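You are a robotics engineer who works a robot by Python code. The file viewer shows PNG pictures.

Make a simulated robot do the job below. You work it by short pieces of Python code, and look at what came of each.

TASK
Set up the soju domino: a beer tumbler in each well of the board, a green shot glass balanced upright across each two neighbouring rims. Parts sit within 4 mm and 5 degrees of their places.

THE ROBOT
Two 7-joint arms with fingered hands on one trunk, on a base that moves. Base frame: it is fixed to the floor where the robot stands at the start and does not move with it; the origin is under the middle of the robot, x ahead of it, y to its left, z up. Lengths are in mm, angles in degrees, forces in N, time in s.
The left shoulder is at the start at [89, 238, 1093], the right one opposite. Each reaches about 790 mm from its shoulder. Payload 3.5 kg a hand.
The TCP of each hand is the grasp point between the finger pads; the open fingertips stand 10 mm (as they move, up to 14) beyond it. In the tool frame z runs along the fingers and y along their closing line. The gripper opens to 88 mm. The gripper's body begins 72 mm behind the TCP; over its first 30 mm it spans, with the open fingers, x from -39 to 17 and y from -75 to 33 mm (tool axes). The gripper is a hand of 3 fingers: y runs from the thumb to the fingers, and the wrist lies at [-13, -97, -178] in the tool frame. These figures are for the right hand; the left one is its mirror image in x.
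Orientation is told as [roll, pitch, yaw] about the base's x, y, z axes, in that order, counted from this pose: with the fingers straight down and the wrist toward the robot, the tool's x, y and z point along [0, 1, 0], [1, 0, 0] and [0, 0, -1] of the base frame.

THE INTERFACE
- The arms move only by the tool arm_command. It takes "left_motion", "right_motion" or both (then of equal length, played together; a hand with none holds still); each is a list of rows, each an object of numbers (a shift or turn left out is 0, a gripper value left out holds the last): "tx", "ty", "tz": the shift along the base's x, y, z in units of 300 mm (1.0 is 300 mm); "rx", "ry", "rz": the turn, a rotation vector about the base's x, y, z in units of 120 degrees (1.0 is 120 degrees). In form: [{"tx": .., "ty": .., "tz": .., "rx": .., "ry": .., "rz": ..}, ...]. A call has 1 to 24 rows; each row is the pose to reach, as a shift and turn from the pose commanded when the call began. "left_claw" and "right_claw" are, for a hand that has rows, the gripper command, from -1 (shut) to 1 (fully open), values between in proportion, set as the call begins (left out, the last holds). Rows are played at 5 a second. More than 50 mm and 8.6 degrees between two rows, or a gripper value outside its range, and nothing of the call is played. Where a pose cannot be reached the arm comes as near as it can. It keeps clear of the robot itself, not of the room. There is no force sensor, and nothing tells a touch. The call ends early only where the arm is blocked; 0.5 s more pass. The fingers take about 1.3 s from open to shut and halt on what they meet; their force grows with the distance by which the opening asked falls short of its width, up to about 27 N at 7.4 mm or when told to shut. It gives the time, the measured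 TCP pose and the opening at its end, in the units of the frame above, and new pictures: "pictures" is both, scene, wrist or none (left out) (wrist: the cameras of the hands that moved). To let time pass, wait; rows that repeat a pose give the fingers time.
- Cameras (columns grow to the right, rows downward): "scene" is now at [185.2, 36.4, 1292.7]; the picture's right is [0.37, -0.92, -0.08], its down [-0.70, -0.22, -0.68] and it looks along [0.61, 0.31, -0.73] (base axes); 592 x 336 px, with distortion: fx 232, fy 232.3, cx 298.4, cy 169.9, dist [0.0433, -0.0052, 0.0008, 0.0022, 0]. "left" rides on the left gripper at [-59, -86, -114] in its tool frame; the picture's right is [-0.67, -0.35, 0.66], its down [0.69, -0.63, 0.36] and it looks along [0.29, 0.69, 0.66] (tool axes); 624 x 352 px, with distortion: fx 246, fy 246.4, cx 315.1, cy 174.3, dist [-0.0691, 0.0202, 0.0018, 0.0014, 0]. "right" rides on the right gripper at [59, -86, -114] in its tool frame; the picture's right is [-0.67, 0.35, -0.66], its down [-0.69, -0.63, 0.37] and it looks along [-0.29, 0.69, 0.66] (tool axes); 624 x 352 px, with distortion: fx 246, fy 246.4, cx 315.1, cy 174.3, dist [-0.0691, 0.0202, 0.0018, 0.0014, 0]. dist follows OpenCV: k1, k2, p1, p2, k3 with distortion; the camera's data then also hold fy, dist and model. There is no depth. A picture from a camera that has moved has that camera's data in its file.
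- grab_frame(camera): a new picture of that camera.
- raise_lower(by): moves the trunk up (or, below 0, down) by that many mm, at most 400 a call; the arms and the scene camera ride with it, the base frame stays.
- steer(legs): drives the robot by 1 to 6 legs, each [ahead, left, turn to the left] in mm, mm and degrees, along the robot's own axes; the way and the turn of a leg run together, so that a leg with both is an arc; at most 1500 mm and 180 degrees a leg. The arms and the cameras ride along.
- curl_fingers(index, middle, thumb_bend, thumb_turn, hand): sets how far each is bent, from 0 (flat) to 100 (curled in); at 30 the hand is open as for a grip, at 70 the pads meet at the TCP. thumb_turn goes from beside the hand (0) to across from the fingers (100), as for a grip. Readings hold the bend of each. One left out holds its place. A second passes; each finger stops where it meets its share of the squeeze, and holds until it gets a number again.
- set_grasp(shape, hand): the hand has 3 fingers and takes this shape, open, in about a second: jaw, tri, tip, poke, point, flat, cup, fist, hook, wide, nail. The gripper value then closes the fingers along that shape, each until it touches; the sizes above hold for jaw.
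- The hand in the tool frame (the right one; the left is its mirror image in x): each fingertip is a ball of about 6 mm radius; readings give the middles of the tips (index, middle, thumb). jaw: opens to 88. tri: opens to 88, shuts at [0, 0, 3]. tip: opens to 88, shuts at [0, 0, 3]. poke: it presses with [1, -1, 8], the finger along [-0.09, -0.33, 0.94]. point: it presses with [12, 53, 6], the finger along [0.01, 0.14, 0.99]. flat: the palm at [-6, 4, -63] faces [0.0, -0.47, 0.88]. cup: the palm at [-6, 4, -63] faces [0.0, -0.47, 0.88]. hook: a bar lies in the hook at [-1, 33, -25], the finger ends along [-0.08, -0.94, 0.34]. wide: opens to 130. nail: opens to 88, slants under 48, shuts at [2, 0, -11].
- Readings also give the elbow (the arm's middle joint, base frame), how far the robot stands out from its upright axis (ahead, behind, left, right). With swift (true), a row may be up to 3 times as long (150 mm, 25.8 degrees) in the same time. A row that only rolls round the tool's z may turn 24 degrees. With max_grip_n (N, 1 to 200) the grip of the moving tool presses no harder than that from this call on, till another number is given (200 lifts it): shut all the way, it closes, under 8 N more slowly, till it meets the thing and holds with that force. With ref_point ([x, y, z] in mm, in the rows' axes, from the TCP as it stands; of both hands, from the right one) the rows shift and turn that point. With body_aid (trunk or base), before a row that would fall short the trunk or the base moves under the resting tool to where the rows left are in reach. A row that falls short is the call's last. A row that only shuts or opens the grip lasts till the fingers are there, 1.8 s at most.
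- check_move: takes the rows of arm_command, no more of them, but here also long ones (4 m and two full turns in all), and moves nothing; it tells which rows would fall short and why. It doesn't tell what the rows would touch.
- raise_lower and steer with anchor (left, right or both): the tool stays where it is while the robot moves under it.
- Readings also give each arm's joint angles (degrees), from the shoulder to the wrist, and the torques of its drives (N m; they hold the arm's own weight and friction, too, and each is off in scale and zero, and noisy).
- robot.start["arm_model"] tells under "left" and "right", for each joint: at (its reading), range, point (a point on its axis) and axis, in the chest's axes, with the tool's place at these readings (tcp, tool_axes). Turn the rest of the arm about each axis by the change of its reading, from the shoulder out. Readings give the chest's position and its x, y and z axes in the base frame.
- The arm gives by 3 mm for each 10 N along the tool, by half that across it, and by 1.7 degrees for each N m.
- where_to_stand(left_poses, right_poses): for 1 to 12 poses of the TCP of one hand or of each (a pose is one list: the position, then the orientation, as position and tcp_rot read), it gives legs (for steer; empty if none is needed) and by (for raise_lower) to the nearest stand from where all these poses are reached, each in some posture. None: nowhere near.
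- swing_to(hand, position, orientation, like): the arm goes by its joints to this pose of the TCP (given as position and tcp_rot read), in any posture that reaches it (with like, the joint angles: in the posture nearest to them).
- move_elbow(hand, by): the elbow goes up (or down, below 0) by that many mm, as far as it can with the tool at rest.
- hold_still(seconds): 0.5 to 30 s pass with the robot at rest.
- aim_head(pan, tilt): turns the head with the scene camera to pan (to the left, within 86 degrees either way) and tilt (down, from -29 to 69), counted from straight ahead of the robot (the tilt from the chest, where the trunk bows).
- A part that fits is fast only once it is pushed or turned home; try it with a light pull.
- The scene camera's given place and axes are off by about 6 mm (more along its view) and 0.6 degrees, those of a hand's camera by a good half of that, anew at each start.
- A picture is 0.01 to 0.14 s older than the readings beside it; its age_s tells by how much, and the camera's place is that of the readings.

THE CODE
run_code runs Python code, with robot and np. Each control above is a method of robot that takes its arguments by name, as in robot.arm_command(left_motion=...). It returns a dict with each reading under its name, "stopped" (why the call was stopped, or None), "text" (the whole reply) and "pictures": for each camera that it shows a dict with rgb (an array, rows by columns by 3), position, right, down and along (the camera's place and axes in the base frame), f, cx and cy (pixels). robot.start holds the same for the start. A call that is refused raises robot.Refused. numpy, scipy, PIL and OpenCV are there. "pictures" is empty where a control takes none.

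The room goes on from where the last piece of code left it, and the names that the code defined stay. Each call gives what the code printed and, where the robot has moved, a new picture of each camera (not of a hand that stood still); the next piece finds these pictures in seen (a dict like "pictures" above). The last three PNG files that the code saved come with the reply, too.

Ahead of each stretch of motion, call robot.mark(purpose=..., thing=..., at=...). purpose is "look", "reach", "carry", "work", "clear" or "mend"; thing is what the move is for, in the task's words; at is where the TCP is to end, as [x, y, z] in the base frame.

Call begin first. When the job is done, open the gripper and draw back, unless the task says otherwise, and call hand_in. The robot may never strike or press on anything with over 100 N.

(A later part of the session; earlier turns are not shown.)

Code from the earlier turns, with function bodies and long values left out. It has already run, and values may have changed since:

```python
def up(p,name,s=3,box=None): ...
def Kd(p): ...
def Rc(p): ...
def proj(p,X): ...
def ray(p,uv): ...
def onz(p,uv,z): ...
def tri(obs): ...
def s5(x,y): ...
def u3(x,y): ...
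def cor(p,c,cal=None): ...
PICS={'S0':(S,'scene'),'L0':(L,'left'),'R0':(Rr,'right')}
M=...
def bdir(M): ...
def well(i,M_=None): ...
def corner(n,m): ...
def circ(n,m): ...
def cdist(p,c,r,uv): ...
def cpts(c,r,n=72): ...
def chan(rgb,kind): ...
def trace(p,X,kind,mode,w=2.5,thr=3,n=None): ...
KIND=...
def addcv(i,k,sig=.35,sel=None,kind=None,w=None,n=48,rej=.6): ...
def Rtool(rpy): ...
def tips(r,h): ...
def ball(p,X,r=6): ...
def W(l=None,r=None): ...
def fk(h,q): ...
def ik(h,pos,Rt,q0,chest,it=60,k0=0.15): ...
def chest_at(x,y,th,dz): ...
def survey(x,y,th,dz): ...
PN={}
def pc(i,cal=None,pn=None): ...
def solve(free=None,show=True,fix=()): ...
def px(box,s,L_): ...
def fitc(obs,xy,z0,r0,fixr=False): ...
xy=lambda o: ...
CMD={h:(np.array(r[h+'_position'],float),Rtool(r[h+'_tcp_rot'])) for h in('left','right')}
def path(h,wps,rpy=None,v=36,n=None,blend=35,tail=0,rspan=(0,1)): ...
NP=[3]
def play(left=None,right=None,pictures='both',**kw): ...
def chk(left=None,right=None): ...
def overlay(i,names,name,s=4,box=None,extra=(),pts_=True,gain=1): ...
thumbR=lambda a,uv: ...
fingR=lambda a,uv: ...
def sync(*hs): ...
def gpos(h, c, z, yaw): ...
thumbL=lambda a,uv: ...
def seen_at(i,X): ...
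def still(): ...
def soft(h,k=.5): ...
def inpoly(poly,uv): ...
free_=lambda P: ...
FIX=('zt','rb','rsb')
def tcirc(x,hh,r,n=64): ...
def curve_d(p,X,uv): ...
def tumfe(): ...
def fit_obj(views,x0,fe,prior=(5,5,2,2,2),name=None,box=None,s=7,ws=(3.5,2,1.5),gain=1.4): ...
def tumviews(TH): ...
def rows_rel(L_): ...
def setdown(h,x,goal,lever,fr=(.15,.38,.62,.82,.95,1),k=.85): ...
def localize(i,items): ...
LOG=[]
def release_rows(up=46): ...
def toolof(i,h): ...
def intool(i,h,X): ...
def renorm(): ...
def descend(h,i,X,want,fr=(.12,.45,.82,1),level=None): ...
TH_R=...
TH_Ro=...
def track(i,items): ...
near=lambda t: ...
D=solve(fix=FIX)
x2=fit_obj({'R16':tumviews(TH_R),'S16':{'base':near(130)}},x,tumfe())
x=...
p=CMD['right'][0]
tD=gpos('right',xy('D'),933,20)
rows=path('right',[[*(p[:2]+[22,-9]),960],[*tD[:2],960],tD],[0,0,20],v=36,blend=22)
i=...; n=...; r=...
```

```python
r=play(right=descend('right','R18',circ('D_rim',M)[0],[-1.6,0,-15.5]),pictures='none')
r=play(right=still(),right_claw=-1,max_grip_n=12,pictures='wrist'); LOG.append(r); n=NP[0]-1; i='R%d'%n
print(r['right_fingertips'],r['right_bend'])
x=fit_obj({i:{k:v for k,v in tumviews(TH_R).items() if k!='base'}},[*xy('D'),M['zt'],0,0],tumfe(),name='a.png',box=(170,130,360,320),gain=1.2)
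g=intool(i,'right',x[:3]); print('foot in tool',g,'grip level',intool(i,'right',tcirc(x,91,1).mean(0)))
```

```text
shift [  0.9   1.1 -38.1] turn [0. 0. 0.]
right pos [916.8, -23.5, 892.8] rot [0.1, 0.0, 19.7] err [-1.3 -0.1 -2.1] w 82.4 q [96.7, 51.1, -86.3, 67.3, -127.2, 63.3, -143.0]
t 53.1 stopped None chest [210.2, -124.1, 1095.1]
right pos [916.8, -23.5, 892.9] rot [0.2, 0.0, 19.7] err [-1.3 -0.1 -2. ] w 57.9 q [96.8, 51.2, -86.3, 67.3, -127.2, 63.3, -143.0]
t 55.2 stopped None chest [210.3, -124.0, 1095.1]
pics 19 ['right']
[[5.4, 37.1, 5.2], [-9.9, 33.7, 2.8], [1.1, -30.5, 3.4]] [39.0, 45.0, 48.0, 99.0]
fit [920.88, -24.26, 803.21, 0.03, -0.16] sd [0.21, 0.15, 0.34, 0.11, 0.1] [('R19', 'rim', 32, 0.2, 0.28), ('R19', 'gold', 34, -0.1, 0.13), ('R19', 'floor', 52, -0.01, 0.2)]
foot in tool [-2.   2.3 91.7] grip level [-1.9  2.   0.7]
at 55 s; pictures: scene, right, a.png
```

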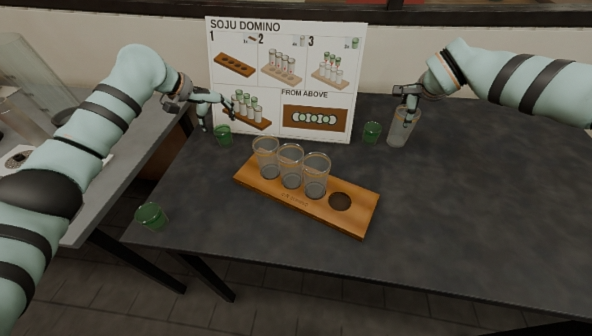

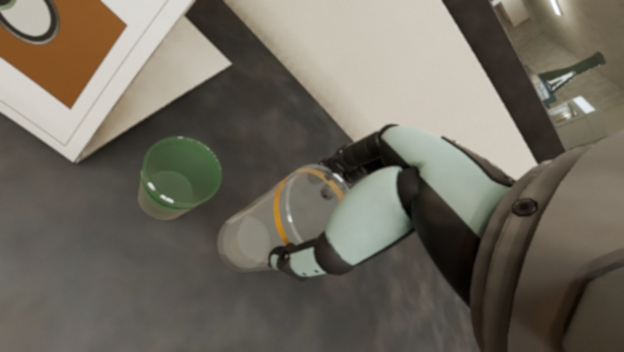

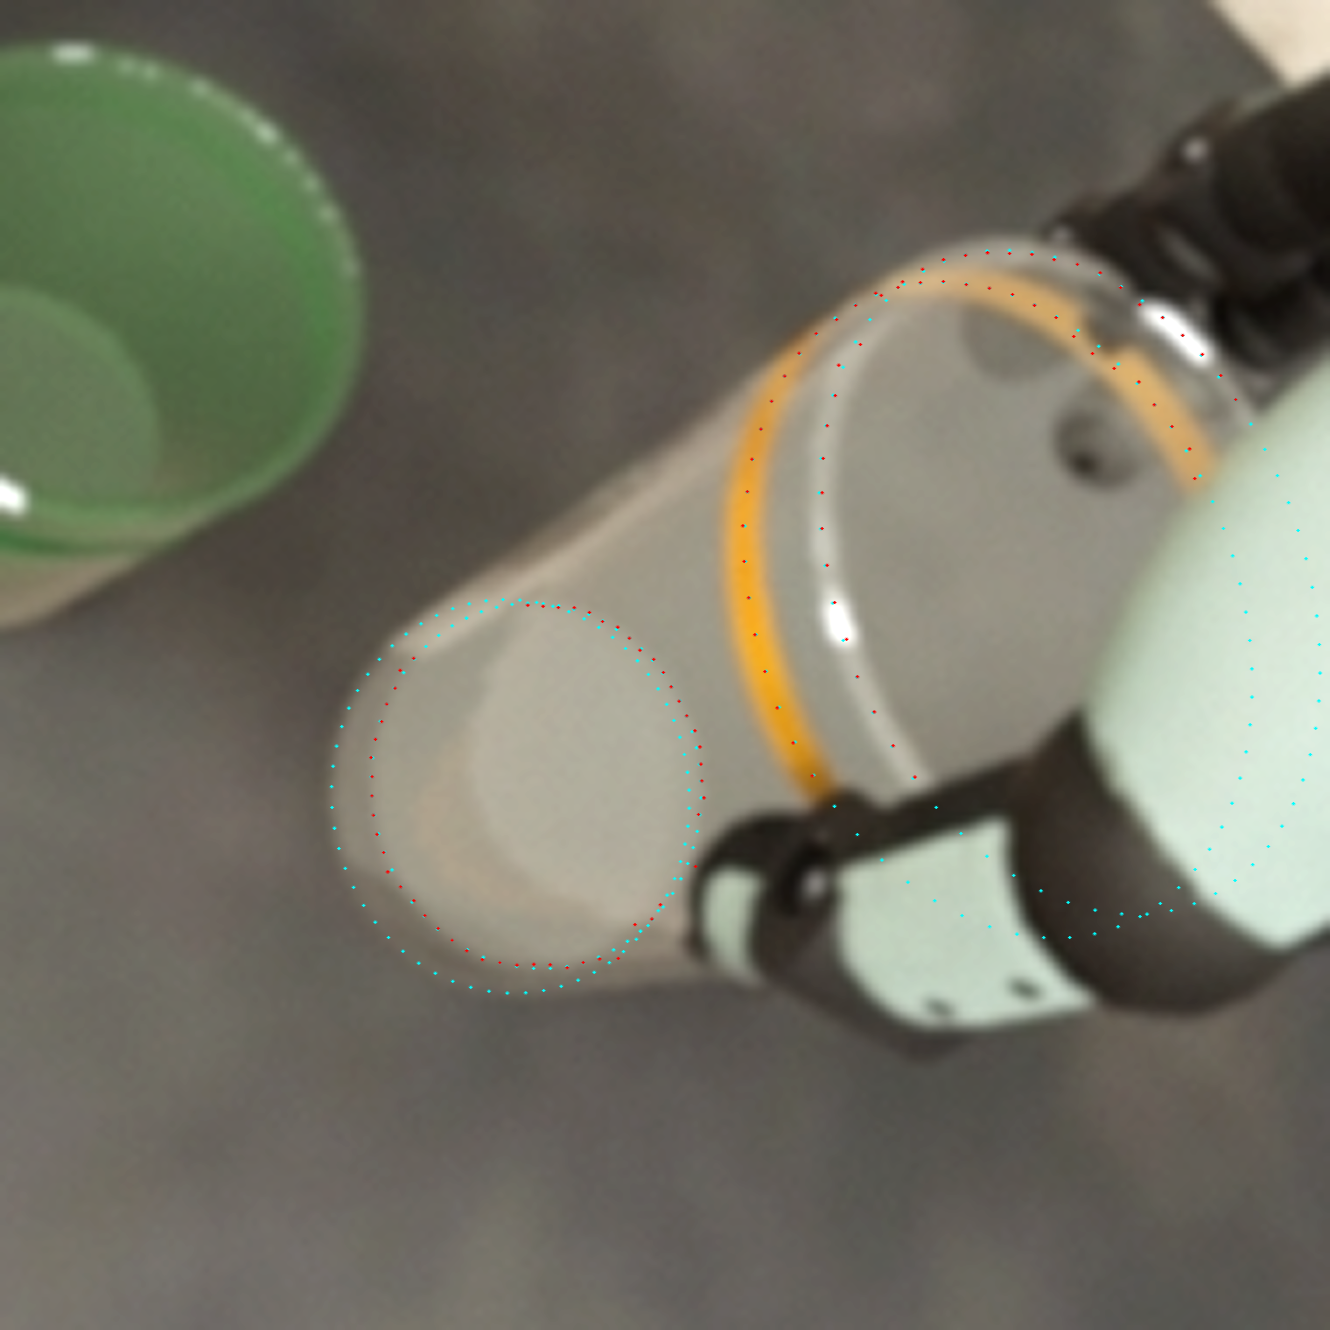

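```python
soft('right'); p=CMD['right'][0]; YR=17
off=-(Rtool([0,0,YR])@g); w=well(4)+off[:2]+[0,-.5]; zh=M['zb']+10+off[2]; print(off,zh,p)
rows=path('right',[[*p[:2],p[2]+60],[*w,p[2]+56],[*w,zh]],[0,0,YR],v=28,blend=26)
if chk(right=rows).startswith('every'):
    robot.mark(purpose='carry',thing='beer tumbler',at=[*(well(4)+off[:2]).tolist(),float(zh-17)])
    r=play(right=rows); LOG.append(r); n=NP[0]-1; i='R%d'%n
    print(r['right_fingertips'],r['right_bend'],r['right_joint torques'])
    track(i,[('w4',.2,near(110)),('w3',.3,near(110)),('w2',.3,near(110)),('P3_gold',.4,None),('P3_rim',.5,None),('P2_gold',.4,near(90))])
    x=fit_obj({i:tumviews(TH_R)},[*(well(4)+[0,-.5]),M['zb']+10,0,0],tumfe(),name='a.png',box=(120,40,360,320),s=5,gain=1.2)
    print('offset',x[:2]-well(4),'foot above board',x[2]-M['zb'],intool(i,'right',x[:3]))
    overlay('S%d'%n,['w4','P1_gold','P2_gold','P3_gold'],'c.png',9,(240,100,400,240),gain=1.5)
```

```text
[-2.8  1.3 91.7] 924.6869946969745 [917.4 -23.4 893.9]
every row is in reach
right fingertips at the last pose, as now bent (base frame): [[670.0, 43.0, 921.0], [671.0, 28.0, 923.0], [607.0, 20.0, 923.0]]
right pos [635.6, 25.4, 925.4] rot [-0.3, 0.1, 17.1] err [-0.2 -1.6  0.7] w 55.6 q [113.0, 47.6, -92.0, 120.4, -147.3, 99.4, -99.8]
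t 59.9 stopped None chest [210.8, -124.5, 1093.3]
pics 20 ['scene', 'right']
[[5.1, 35.8, 5.1], [-9.1, 34.4, 3.5], [0.1, -30.2, 2.1]] [41.0, 44.0, 49.0, 100.0] [12.66, 3.64, 7.14, -0.98, -0.45, 0.09, 0.03]
R20 pose [-1.59, 0.12, -0.31, 0.05, 0.34, -0.01] cost 18.1
R20 pose [-1.59, 0.1, -0.29, 0.04, 0.34, -0.01] cost 17.3
[('w4', (19, array([-0.4,  0.2, -0.6]))), ('w3', (18, array([0.1, 0.2, 0. ]))), ('w2', (19, array([ 0.3,  0.2, -0. ]))), ('P3_gold', (47, array([ 0.3, -0.1,  0. ]))), ('P3_rim', (39, array([ 0.4, -0. , -0. ]))), ('P2_gold', (20, array([-0.3, -0.3, -0.2])))]
fit [638.05, 26.62, 834.72, 1.3, 0.38] sd [0.16, 0.11, 0.3, 0.08, 0.11] [('R20', 'rim', 32, 0.15, 0.25), ('R20', 'gold', 34, -0.09, 0.11), ('R20', 'floor', 57, 0.0, 0.19), ('R20', 'base', 25, -0.11, 0.11)]
offset [-0.6  0.4] foot above board 11.724133543924268 [ 1.1  2.5 91.5]
at 60 s; pictures: scene, right, a.png, c.png
```

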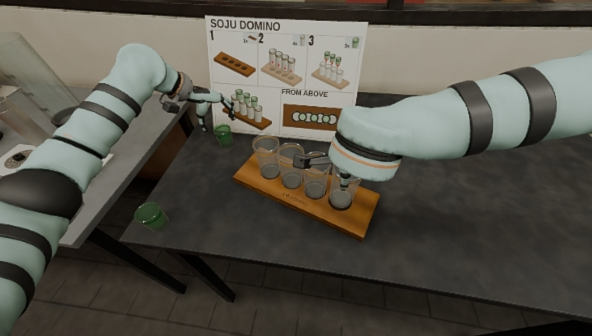

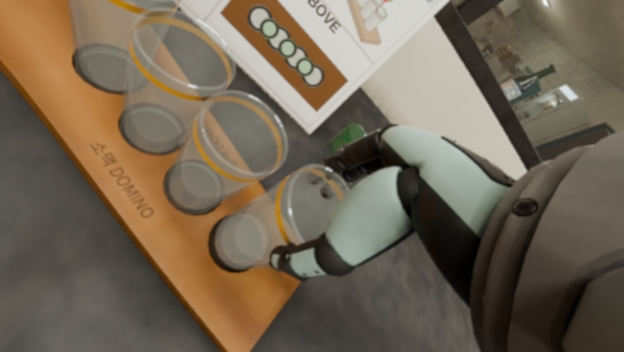

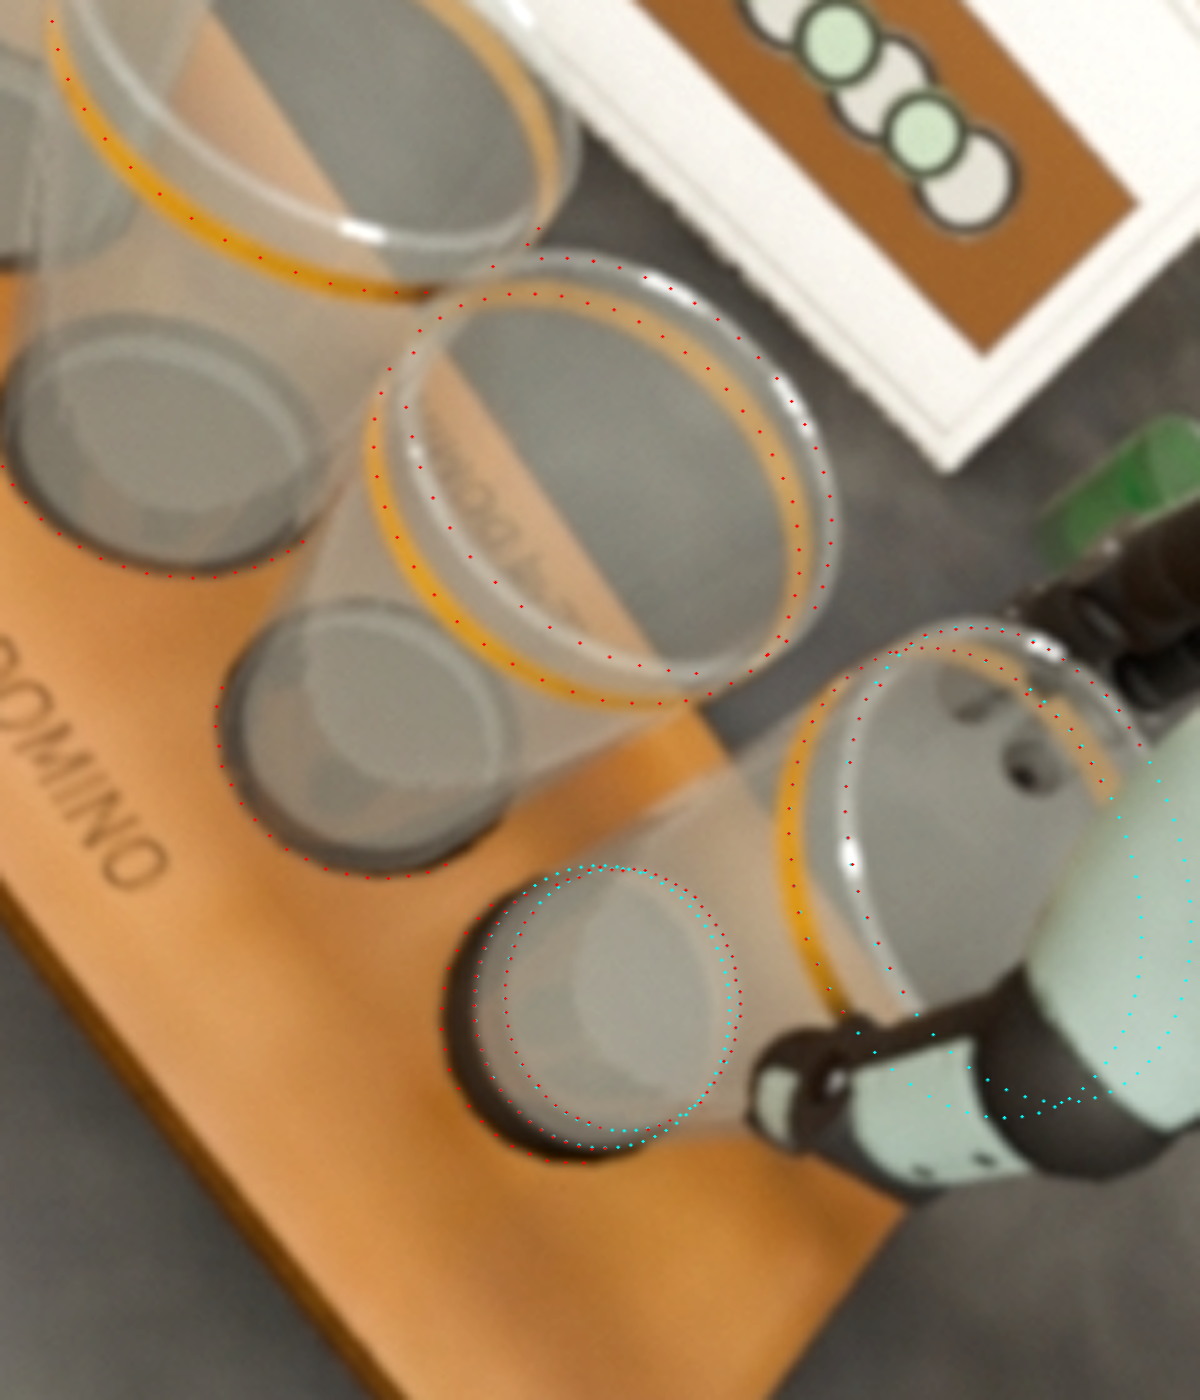

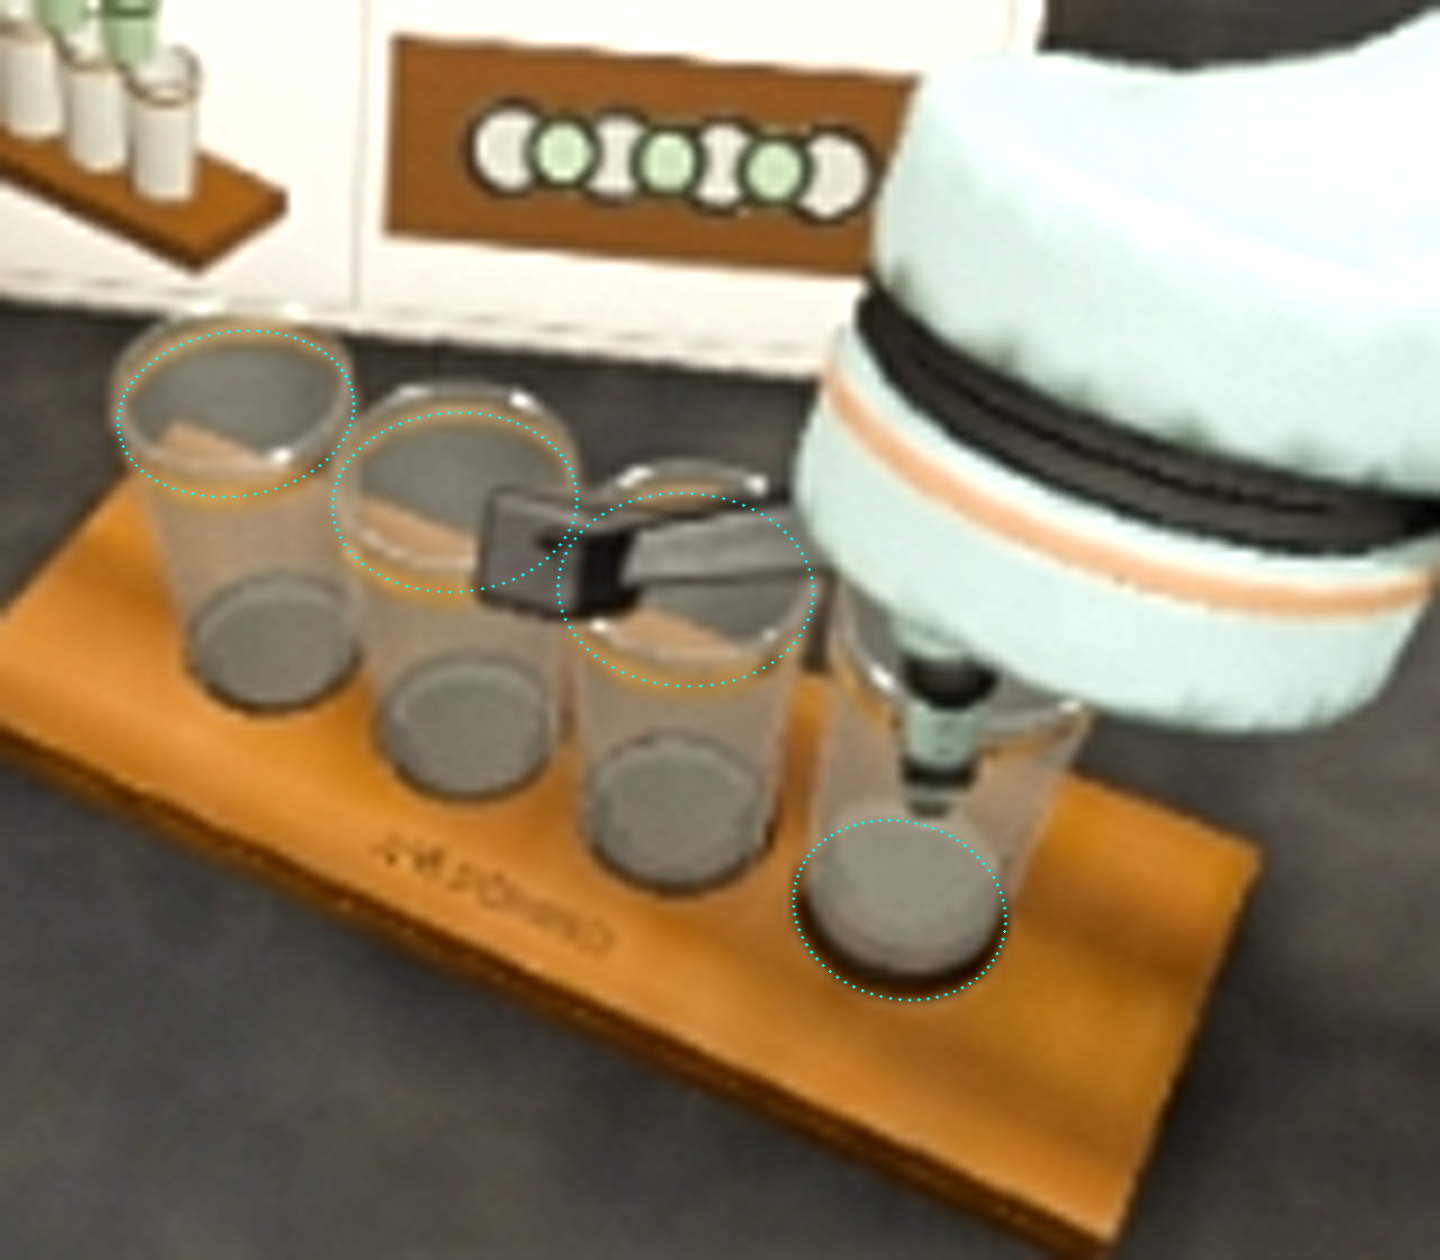

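```python
r=play(right=setdown('right',x,[*(well(4)+[0,-.3]),M['zb']-7.3],91,fr=(.12,.33,.58,.8,.94,1))); LOG.append(r); n=NP[0]-1; i='R%d'%n
track(i,[('w4',.3,near(120)),('w3',.3,near(110)),('w2',.3,near(110)),('P3_gold',.4,None),('P3_rim',.5,None),('P2_gold',.4,near(90))])
x=fit_obj({i:{k:v for k,v in tumviews(TH_R).items() if k!='base'}},[*well(4),M['zb']-6.5,0,0],tumfe(),name='a.png',box=(150,80,360,335),s=6,gain=1.2)
print('offset',x[:2]-well(4),'foot',x[2]-M['zb'],intool(i,'right',x[:3]),r['right_joint torques'])
```

```text
right pos [635.9, 28.6, 907.4] rot [-1.2, -0.2, 17.1] err [-0.   0.6  1.7] w 55.7 q [111.8, 45.5, -93.9, 119.5, -149.4, 99.3, -98.5]
t 61.4 stopped None chest [210.4, -124.4, 1093.3]
pics 21 ['scene', 'right']
R21 pose [-0.46, 0.44, -0.36, -0.06, 0.26, -0.15] cost 22.3
R21 pose [-0.48, 0.44, -0.4, -0.07, 0.27, -0.14] cost 21.4
[('w4', (14, array([ 0.1,  0.2, -0.1]))), ('w3', (19, array([ 0. ,  0.1, -0.3]))), ('w2', (17, array([0.3, 0.3, 0. ]))), ('P3_gold', (42, array([ 0.4, -0.1,  0. ]))), ('P3_rim', (37, array([ 0.5, -0. ,  0. ]))), ('P2_gold', (20, array([-0.4, -0.3, -0.1])))]
fit [639.17, 27.45, 817.38, 0.49, -0.37] sd [0.2, 0.15, 0.31, 0.1, 0.11] [('R21', 'rim', 32, 0.2, 0.25), ('R21', 'gold', 33, -0.1, 0.19), ('R21', 'floor', 59, -0.09, 0.19)]
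offset [0.5 1.3] foot -5.617740468869329 [ 1.1  2.7 91. ] [11.3, 3.3, 6.01, -0.66, -0.14, 0.19, -0.04]
at 61 s; pictures: scene, right, a.png
```

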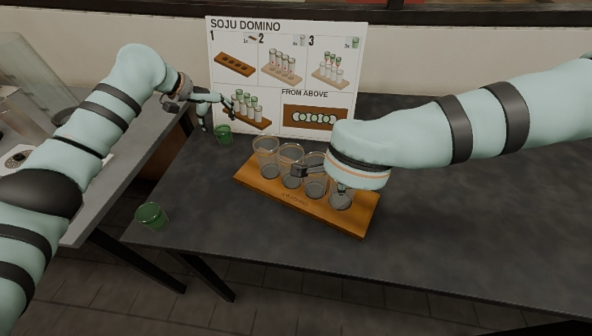

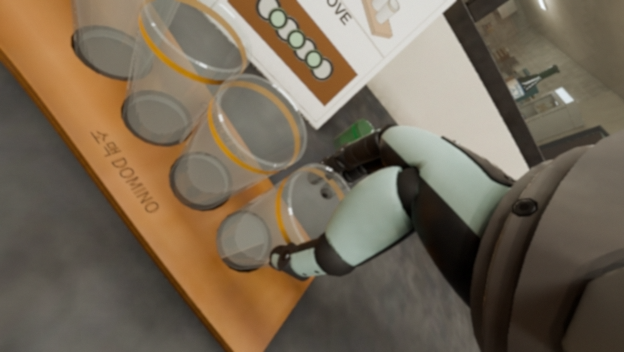

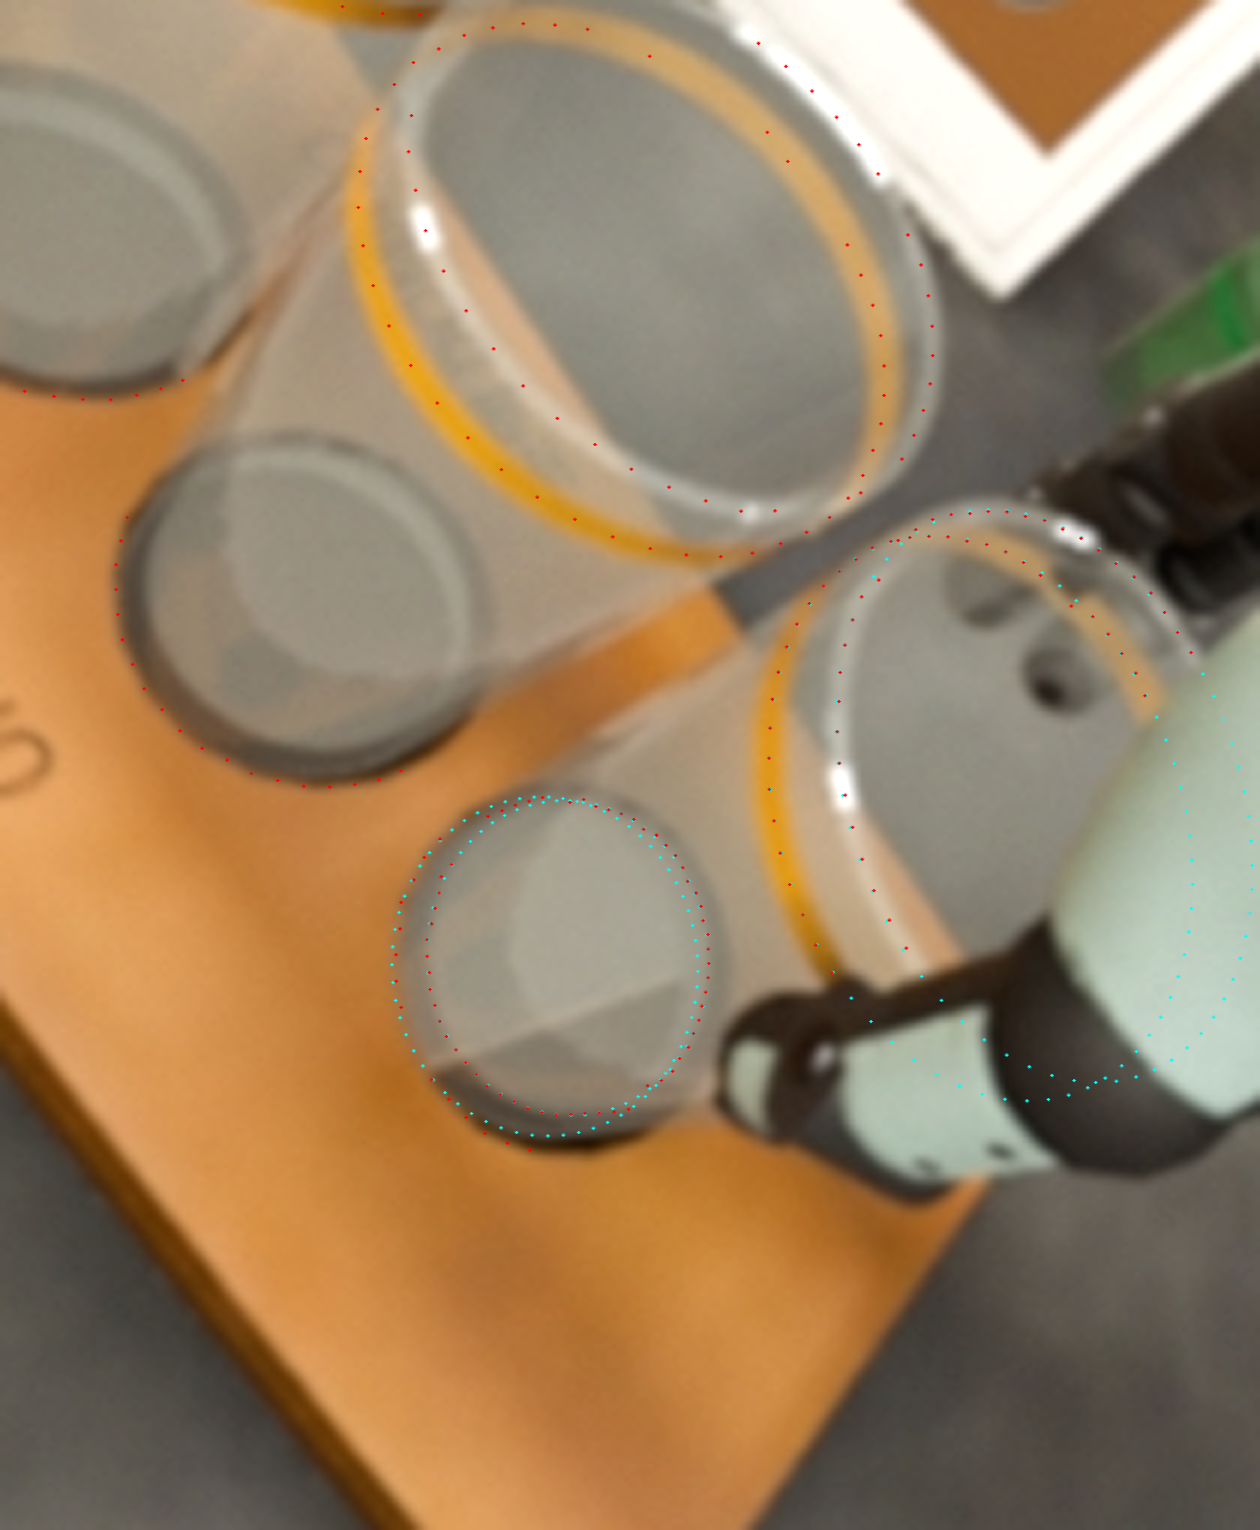

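```python
M['P4x'],M['P4y']=x[:2]
soft('right',.3); p=CMD['right'][0]
tg=gpos('right',xy('g3'),878,21)
print(chk(right=path('right',[[*p[:2],955],[*tg[:2],950],[*tg[:2],840]],[0,0,21],v=45,blend=22))[:30])
robot.mark(purpose='clear',thing='beer tumbler',at=[float(p[0]),float(p[1]),950.])
r=play(right=rows_rel([(np.array([0,0,z]),np.zeros(3)) for z in(0,6,24,44)]),right_claw=.85,pictures='wrist'); n0=NP[0]-1
p=CMD['right'][0]
rows=path('right',[[*(p[:2]+[30,0]),960],[*(tg[:2]+[-10,-5]),948],tg],[0,0,21],v=36,blend=45)
robot.mark(purpose='reach',thing='green shot glass',at=gpos('right',xy('g3'),842,21).tolist())
r=play(right=rows,right_claw=.55); LOG.append(r); n=NP[0]-1; i='R%d'%n
overlay(i,['g3_rim','g3_base'],'a.png',7,(170,130,360,320),gain=1.3)
overlay('R%d'%n0,['P2_gold','P3_gold','P4_gold','P4_rim','P4_floor','w4'],'b.png',5,(90,40,360,330),gain=1.2)
overlay('S%d'%n,['P1_gold','P2_gold','P3_gold','P4_gold','g1_rim'],'c.png',6,(130,110,400,250),gain=1.5)
```

```text
every row is in reach
right fingertips at the last pose, as now bent (base frame): [[917.0, 61.0, 835.0], [919.0, 47.0, 837.0], [856.0, 33.0, 838.0]]
every row is in reach
right fi
right pos [635.6, 28.4, 951.2] rot [-1.2, -0.1, 17.1] err [-0.3  0.2  1. ] w 80.9 q [114.7, 47.5, -90.0, 118.9, -145.0, 101.8, -103.6]
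t 63.7 stopped None chest [208.5, -124.8, 1096.9]
pics 22 ['right']
right pos [884.4, 43.5, 876.6] rot [-0.1, 0.1, 20.8] err [ 0.3  0.1 -1.4] w 68.4 q [97.2, 41.5, -86.2, 64.0, -132.0, 65.9, -137.9]
t 66.4 stopped None chest [208.7, -125.0, 1095.4]
pics 23 ['scene', 'right']
at 66 s; pictures: scene, right, a.png, b.png, c.png
```

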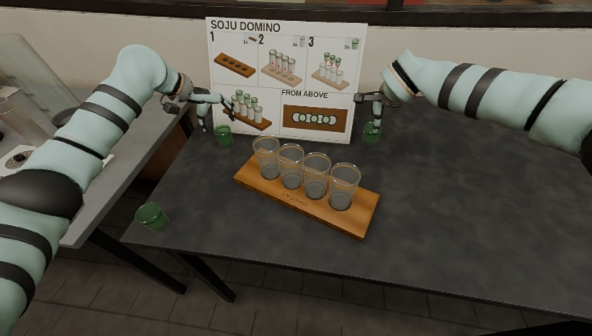

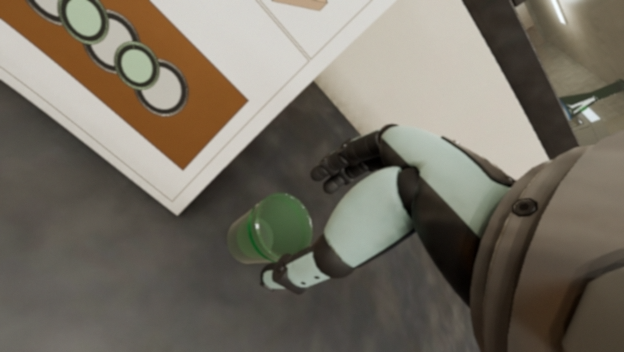

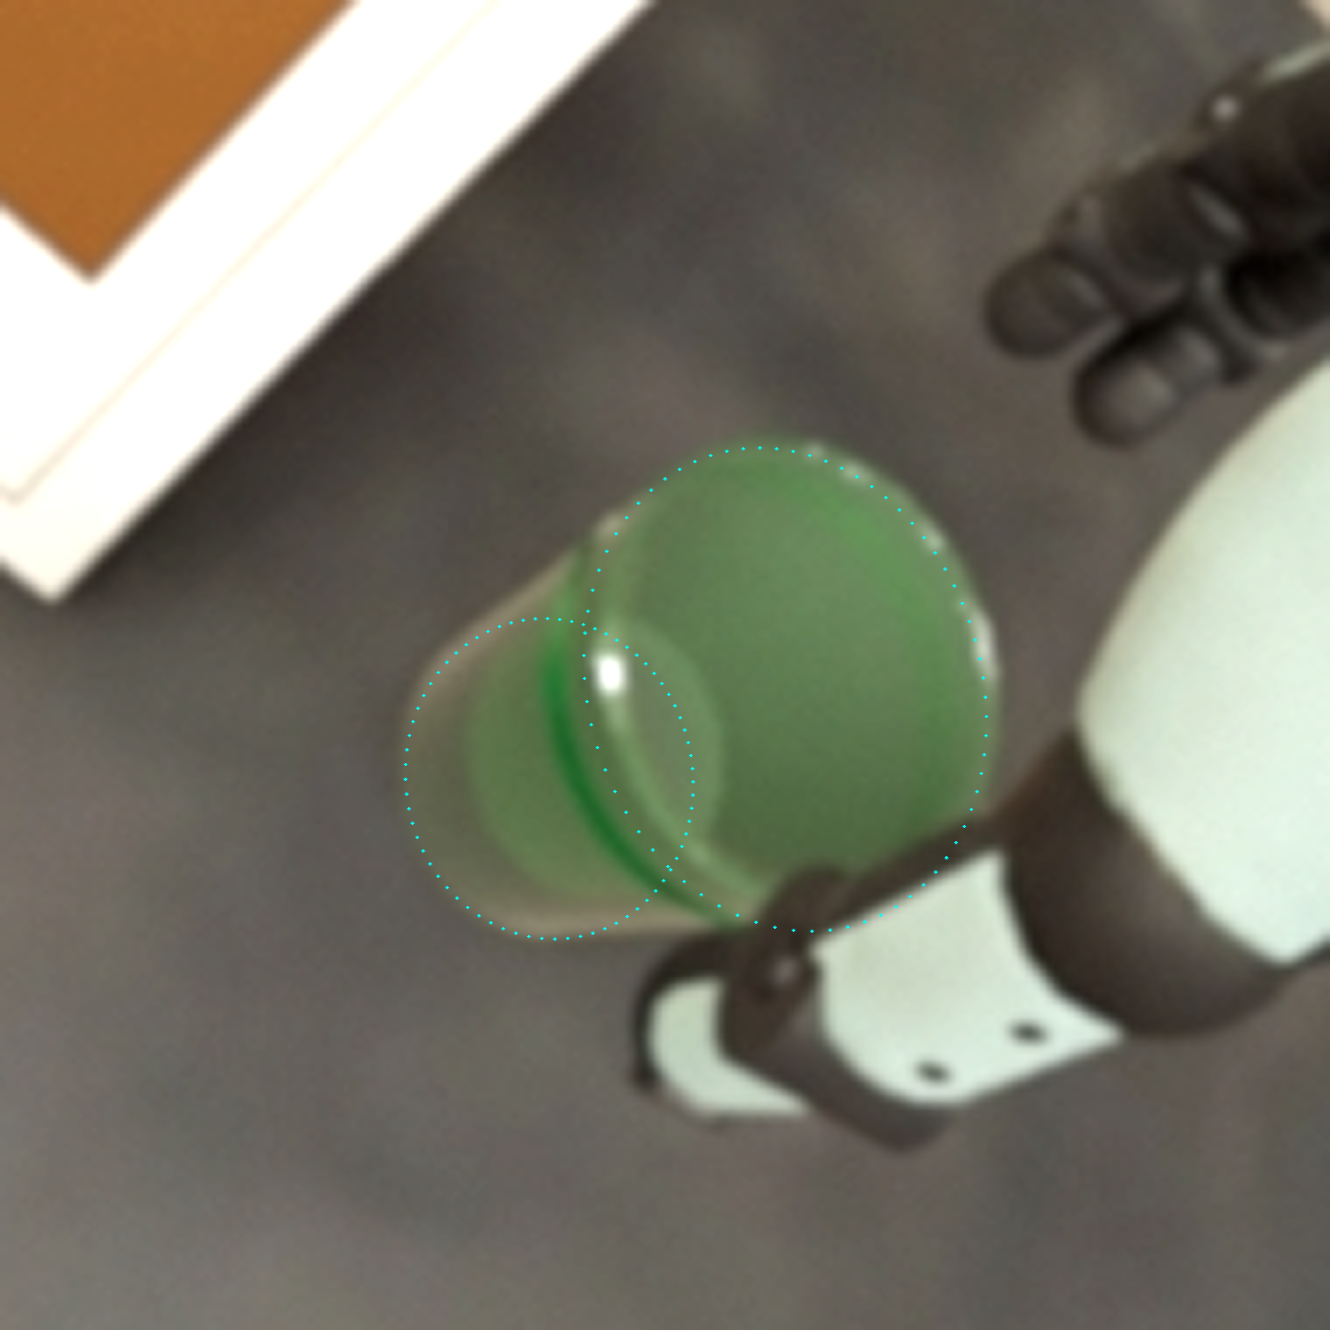

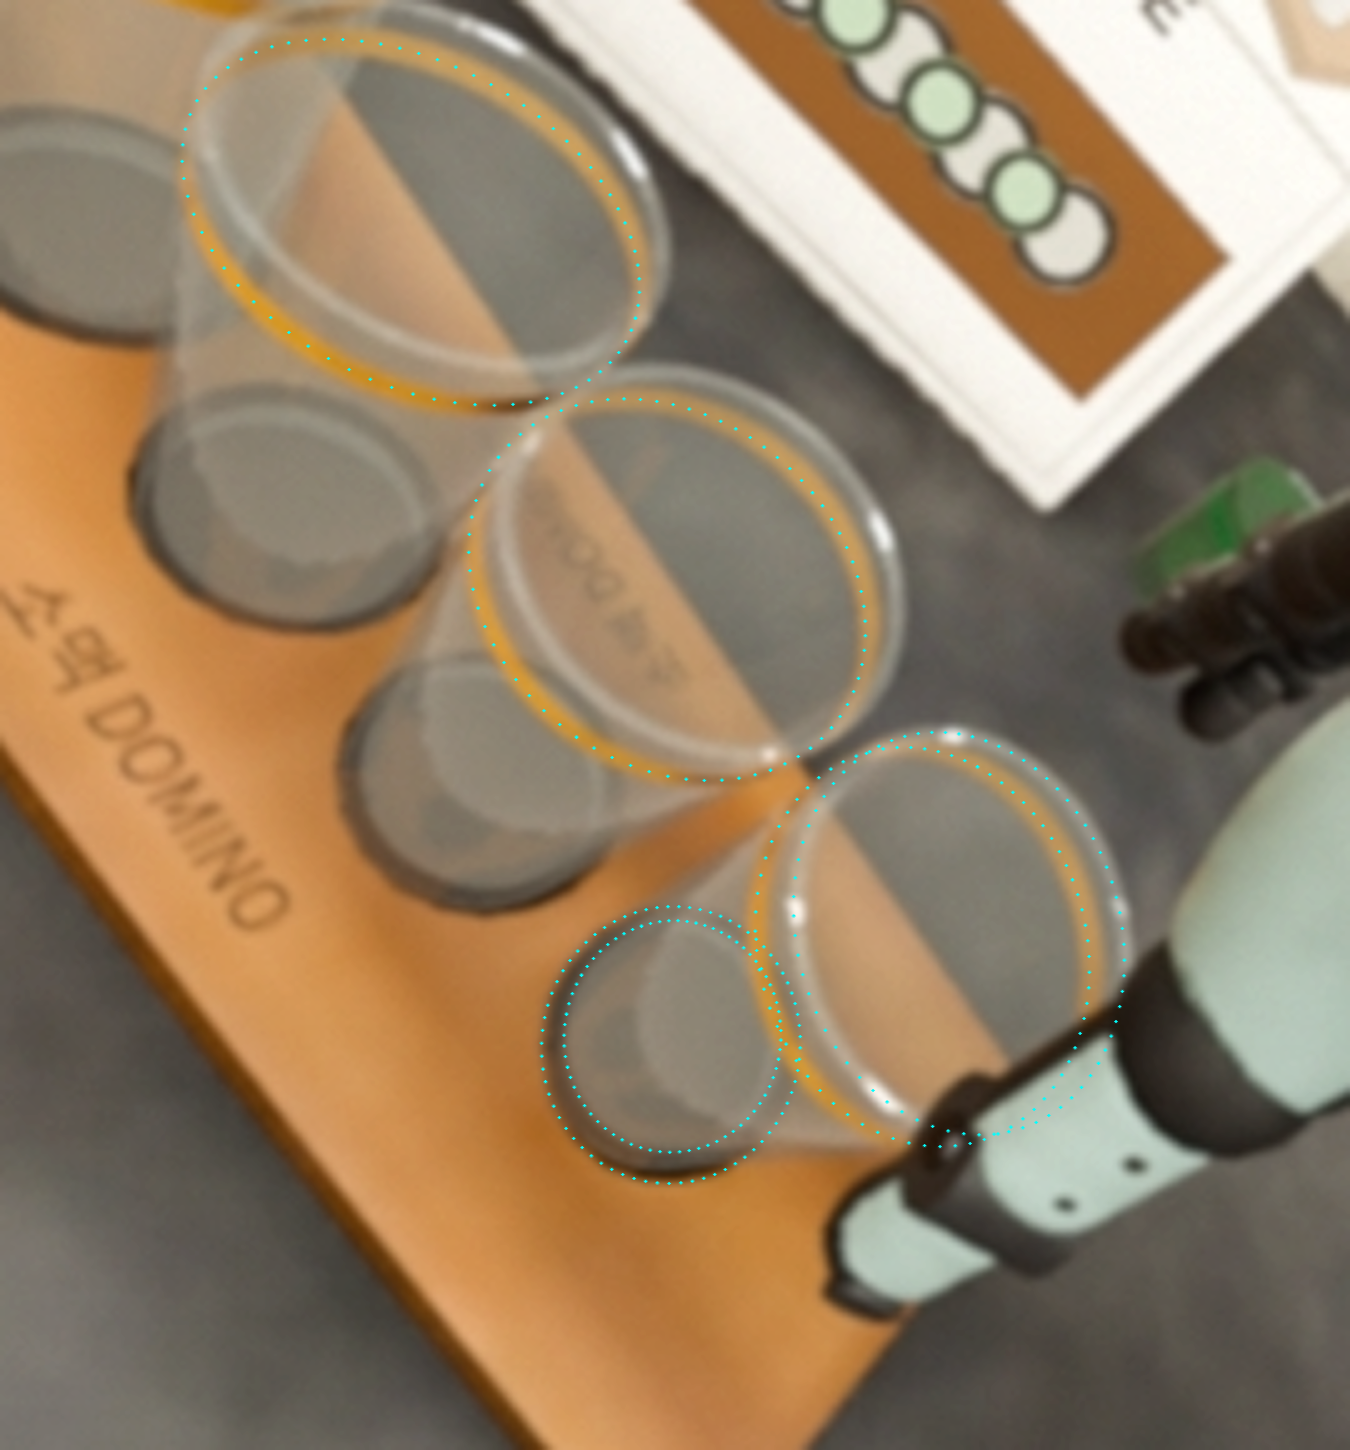

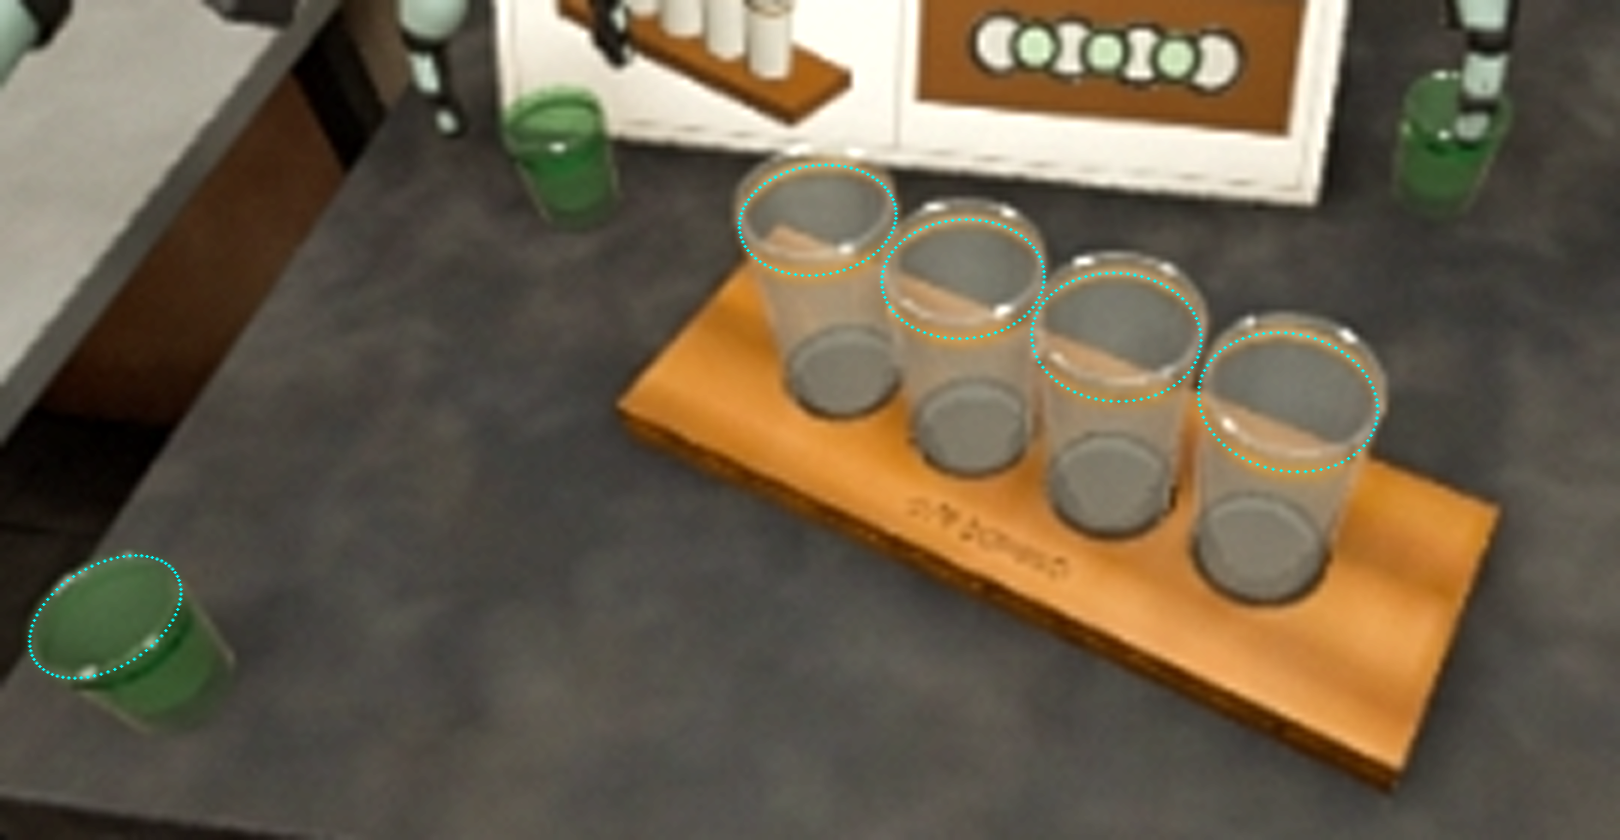

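```python
g=robot.grab_frame(camera='left'); PICS['L23']=(g['pictures']['left'],'left')
_circ0=circ if '_circ0' not in globals() else _circ0
def circ(n,m):
    if n[0]=='g':
        o,k=n.split('_')
        if k=='band': return np.array([m[o+'x'],m[o+'y'],m['zt']+m['hb']]),m['rbn']
        if k=='sfl': return np.array([m[o+'x'],m[o+'y'],m['zt']+m['hsf']]),m['rsf']
    return _circ0(n,m)
_chan0=chan if '_chan0' not in globals() else _chan0
def chan(rgb,kind):
    if kind=='dark': return -rgb[...,0].astype(float)
    if kind=='G': return rgb[...,1].astype(float)
    return _chan0(rgb,kind)
KIND['band']=('dark',0,2.5,3); KIND['sfl']=('G',-1,2.5,1.2)
ob=[('L13',px((270,140),7,[(400,660),(412,560),(460,485),(772,530),(793,620),(785,720),(740,810),(670,866)])),('R23',px((170,130),7,[(552,680),(560,750),(600,830),(660,890)]))]
o=fitc(ob,[xy('g2'),xy('g3')],843,23);print(o); M['hb']=o[0][0]-M['zt'];M['rbn']=o[0][1]
ob=[('L13',px((270,140),7,[(615,700),(640,620),(700,572),(850,615),(880,700),(855,790),(790,848)])),('R23',px((170,130),7,[(468,750),(490,670),(500,850),(560,895),(660,630),(710,690),(724,760),(712,825)]))]
o=fitc(ob,[xy('g2'),xy('g3')],812,16);print(o); M['hsf']=o[0][0]-M['zt'];M['rsf']=o[0][1]
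far=lambda t:(lambda a,uv:abs(a)<t)
for i in('L13','L23'):
    print(addcv(i,'g2_rim',sel=lambda a,uv:(abs(a)<100)&(uv[:,1]<252),sig=.4,w=3.5),addcv(i,'g2_band',sel=lambda a,uv:((abs(a)>115)&(uv[:,1]<264))|((abs(a)<50)&(uv[:,1]>208)&(uv[:,1]<245)),sig=.3,w=3.5),addcv(i,'g2_sfl',sig=.4,w=3))
print(addcv('R23','g3_rim',sel=lambda a,uv:(abs(a)<100)&(uv[:,1]<243),sig=.4,w=3.5),addcv('R23','g3_band',sel=lambda a,uv:(abs(a)>115)&(uv[:,1]<259),sig=.3,w=3.5),addcv('R23','g3_sfl',sig=.4,w=3))
print(addcv('R18','g3_sfl',sig=.4,w=3,sel=far(100)),addcv('L9','g2_band',sig=.3,sel=lambda a,uv:(uv[:,1]<186)&((abs(a)>115)|(abs(a)<50))),addcv('L0','g1_sfl',sig=.4,sel=far(100)),addcv('L2','g1_sfl',sig=.4,sel=far(100)))
track('R22',[('w4',.3,near(110)),('w3',.3,near(110)),('w2',.3,near(110)),('P3_gold',.4,None),('P3_rim',.5,None),('P2_gold',.4,None),('P4_gold',.4,free_(TH_Ro)),('P4_rim',.4,free_(TH_Ro))])
for k in(1,2,3,4): addcv('S23','P%d_gold'%k,sig=.3,w=2); addcv('S23','w%d'%k,sig=.4,w=1.5,sel=near(130))
addcv('S23','g1_rim',sig=.4,sel=far(95))
D=solve(fix=FIX);renorm();print([d for d in D if d[0][1:] in('23',)],PN['L23'],PN['R23'])
for k in(1,2,3,4): print(k,xy('P%d'%k)-well(k))
ob=[('L13',px((270,140),7,[(925,635),(948,700),(943,770),(915,835),(870,880),(815,899)])),('R23',px((170,130),7,[(425,665),(400,720),(398,790),(420,860),(480,920),(545,941)])),('R18',px((60,40),5,[(358,850),(375,895),(420,930),(480,942),(530,932)]))]
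print('base',fitc(ob,[xy('g2'),xy('g3'),xy('g3')],803,19),M['zt'])
overlay('L23',['g2_rim','g2_band','g2_sfl','g2_base'],'a.png',9,(300,175,430,290),gain=1.5)
overlay('R23',['g3_rim','g3_band','g3_sfl','g3_base'],'b.png',9,(210,175,340,290),gain=1.3)
```

```text
(array([845.5,  23.6]), np.float64(1.2741192250680382))
(array([812.8,  16.8]), np.float64(0.807874400632028))
(21, array([-0.1,  0. ,  0.1])) (20, array([-0.1,  0.2,  0.1])) (39, array([-0.9, -0.2, -0.2]))
(21, array([ 0.9, -0.6, -0.2])) (22, array([ 0.6, -0.6, -0.2])) (38, array([-0.1, -0.7, -0.4]))
(19, array([1.8, 0.1, 0.1])) (13, array([ 0.9,  0.5, -0.7])) (32, array([ 0.8,  0.5, -0.3]))
(22, array([-0.8, -1. ,  0.7])) (22, array([-0.3, -0.3, -0.4])) (26, array([-0.6, -1.4,  1.1])) (27, array([-0.1, -1.4,  0.9]))
R22 pose [-1.02, 0.01, -0.04, 0.07, 0.19, -0.08] cost 15.0
R22 pose [-1.02, 0.01, -0.07, 0.07, 0.19, -0.08] cost 15.4
[('w4', (18, array([-0.2,  0.1, -0.5]))), ('w3', (19, array([ 0. ,  0.3, -0.1]))), ('w2', (18, array([ 0.3,  0.3, -0.1]))), ('P3_gold', (43, array([ 0.4, -0. ,  0.1]))), ('P3_rim', (44, array([ 0.3, -0.1, -0.1]))), ('P2_gold', (43, array([-0.2, -0.2, -0. ]))), ('P4_gold', (35, array([0. , 0.1, 0.1]))), ('P4_rim', (31, array([-0., -0., -0.])))]
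cost 276.5
bx 634.3±1.1, by 120.2±1.0, ba 2.6±0.1, sp 62.9±0.1, zb 822.9±1.8, rw 26.8±0.1, bl 169.2±0.4, bw 59.9±0.4, H 106.7±1.8, rt 28.8±0.1, hg 97.4±1.8, rg 29.5±0.1, h 50.5±1.8, rs 24.0±0.1, Ax 486.2±1.1, Ay 337.6±1.0, Bx 571.4±1.1, By 404.0±1.1, Cx 793.4±1.2, Cy -87.9±1.2, Dx 917.9±1.2, Dy -25.7±1.2, g1x 392.5±1.1, g1y 356.8±1.1, g2x 666.8±1.2, g2y 405.2±1.1, g3x 885.4±1.2, g3y 42.3±1.2, Ex 445.1±1.1, Ey 262.9±1.0, rf 22.5±0.1, hf 6.3±1.9, dz 14.0±0.2, P1x 630.2±1.1, P1y 214.9±1.0, P2x 632.2±1.1, P2y 151.2±1.0, P3x 636.3±1.1, P3y 89.9±1.0, P4x 639.5±1.1, P4y 26.8±1.1, hb 42.0±1.9, rbn 23.7±0.1, hsf 7.9±1.9, rsf 16.8±0.1
scene [0.49, -1.8, 4.92, 0.55, 0.08, 0.03] [1.26, 1.42, 1.78, 0.07, 0.09, 0.07] 0.14
left [-0.07, -0.86, 1.86, 0.19, 0.14, -0.08] [1.36, 1.07, 1.57, 0.07, 0.06, 0.07] 0.18
right [0.1, 3.44, -4.13, 0.31, 0.19, 0.02] [1.32, 1.18, 1.59, 0.08, 0.07, 0.07] 0.38
[('L23', 'g2_rim', 21, 0.06, 0.19), ('L23', 'g2_band', 22, -0.02, 0.19), ('L23', 'g2_sfl', 38, 0.18, 0.22), ('R23', 'g3_rim', 19, -0.05, 0.28), ('R23', 'g3_band', 13, -0.0, 0.17), ('R23', 'g3_sfl', 32, 0.19, 0.21), ('S23', 'P1_gold', 44, 0.06, 0.11), ('S23', 'w1', 13, -0.12, 0.08), ('S23', 'P2_gold', 38, -0.03, 0.14), ('S23', 'w2', 13, -0.18, 0.06), ('S23', 'P3_gold', 40, -0.01, 0.11), ('S23', 'w3', 14, 0.0, 0.07), ('S23', 'P4_gold', 42, -0.01, 0.13), ('S23', 'w4', 13, 0.1, 0.09), ('S23', 'g1_rim', 23, -0.07, 0.19)] [-0.1  0.5 -1.  -0.   0.  -0. ] [-0.8  0.2 -0.4 -0.  -0.   0. ]
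1 [0.3 0.4]
2 [-0.6 -0.5]
3 [0.6 1.1]
4 [0.9 0.9]
base (array([798.4,  19.8]), np.float64(0.25569966247475606)) 802.3451810467425
at 66 s; pictures: a.png, b.png
```

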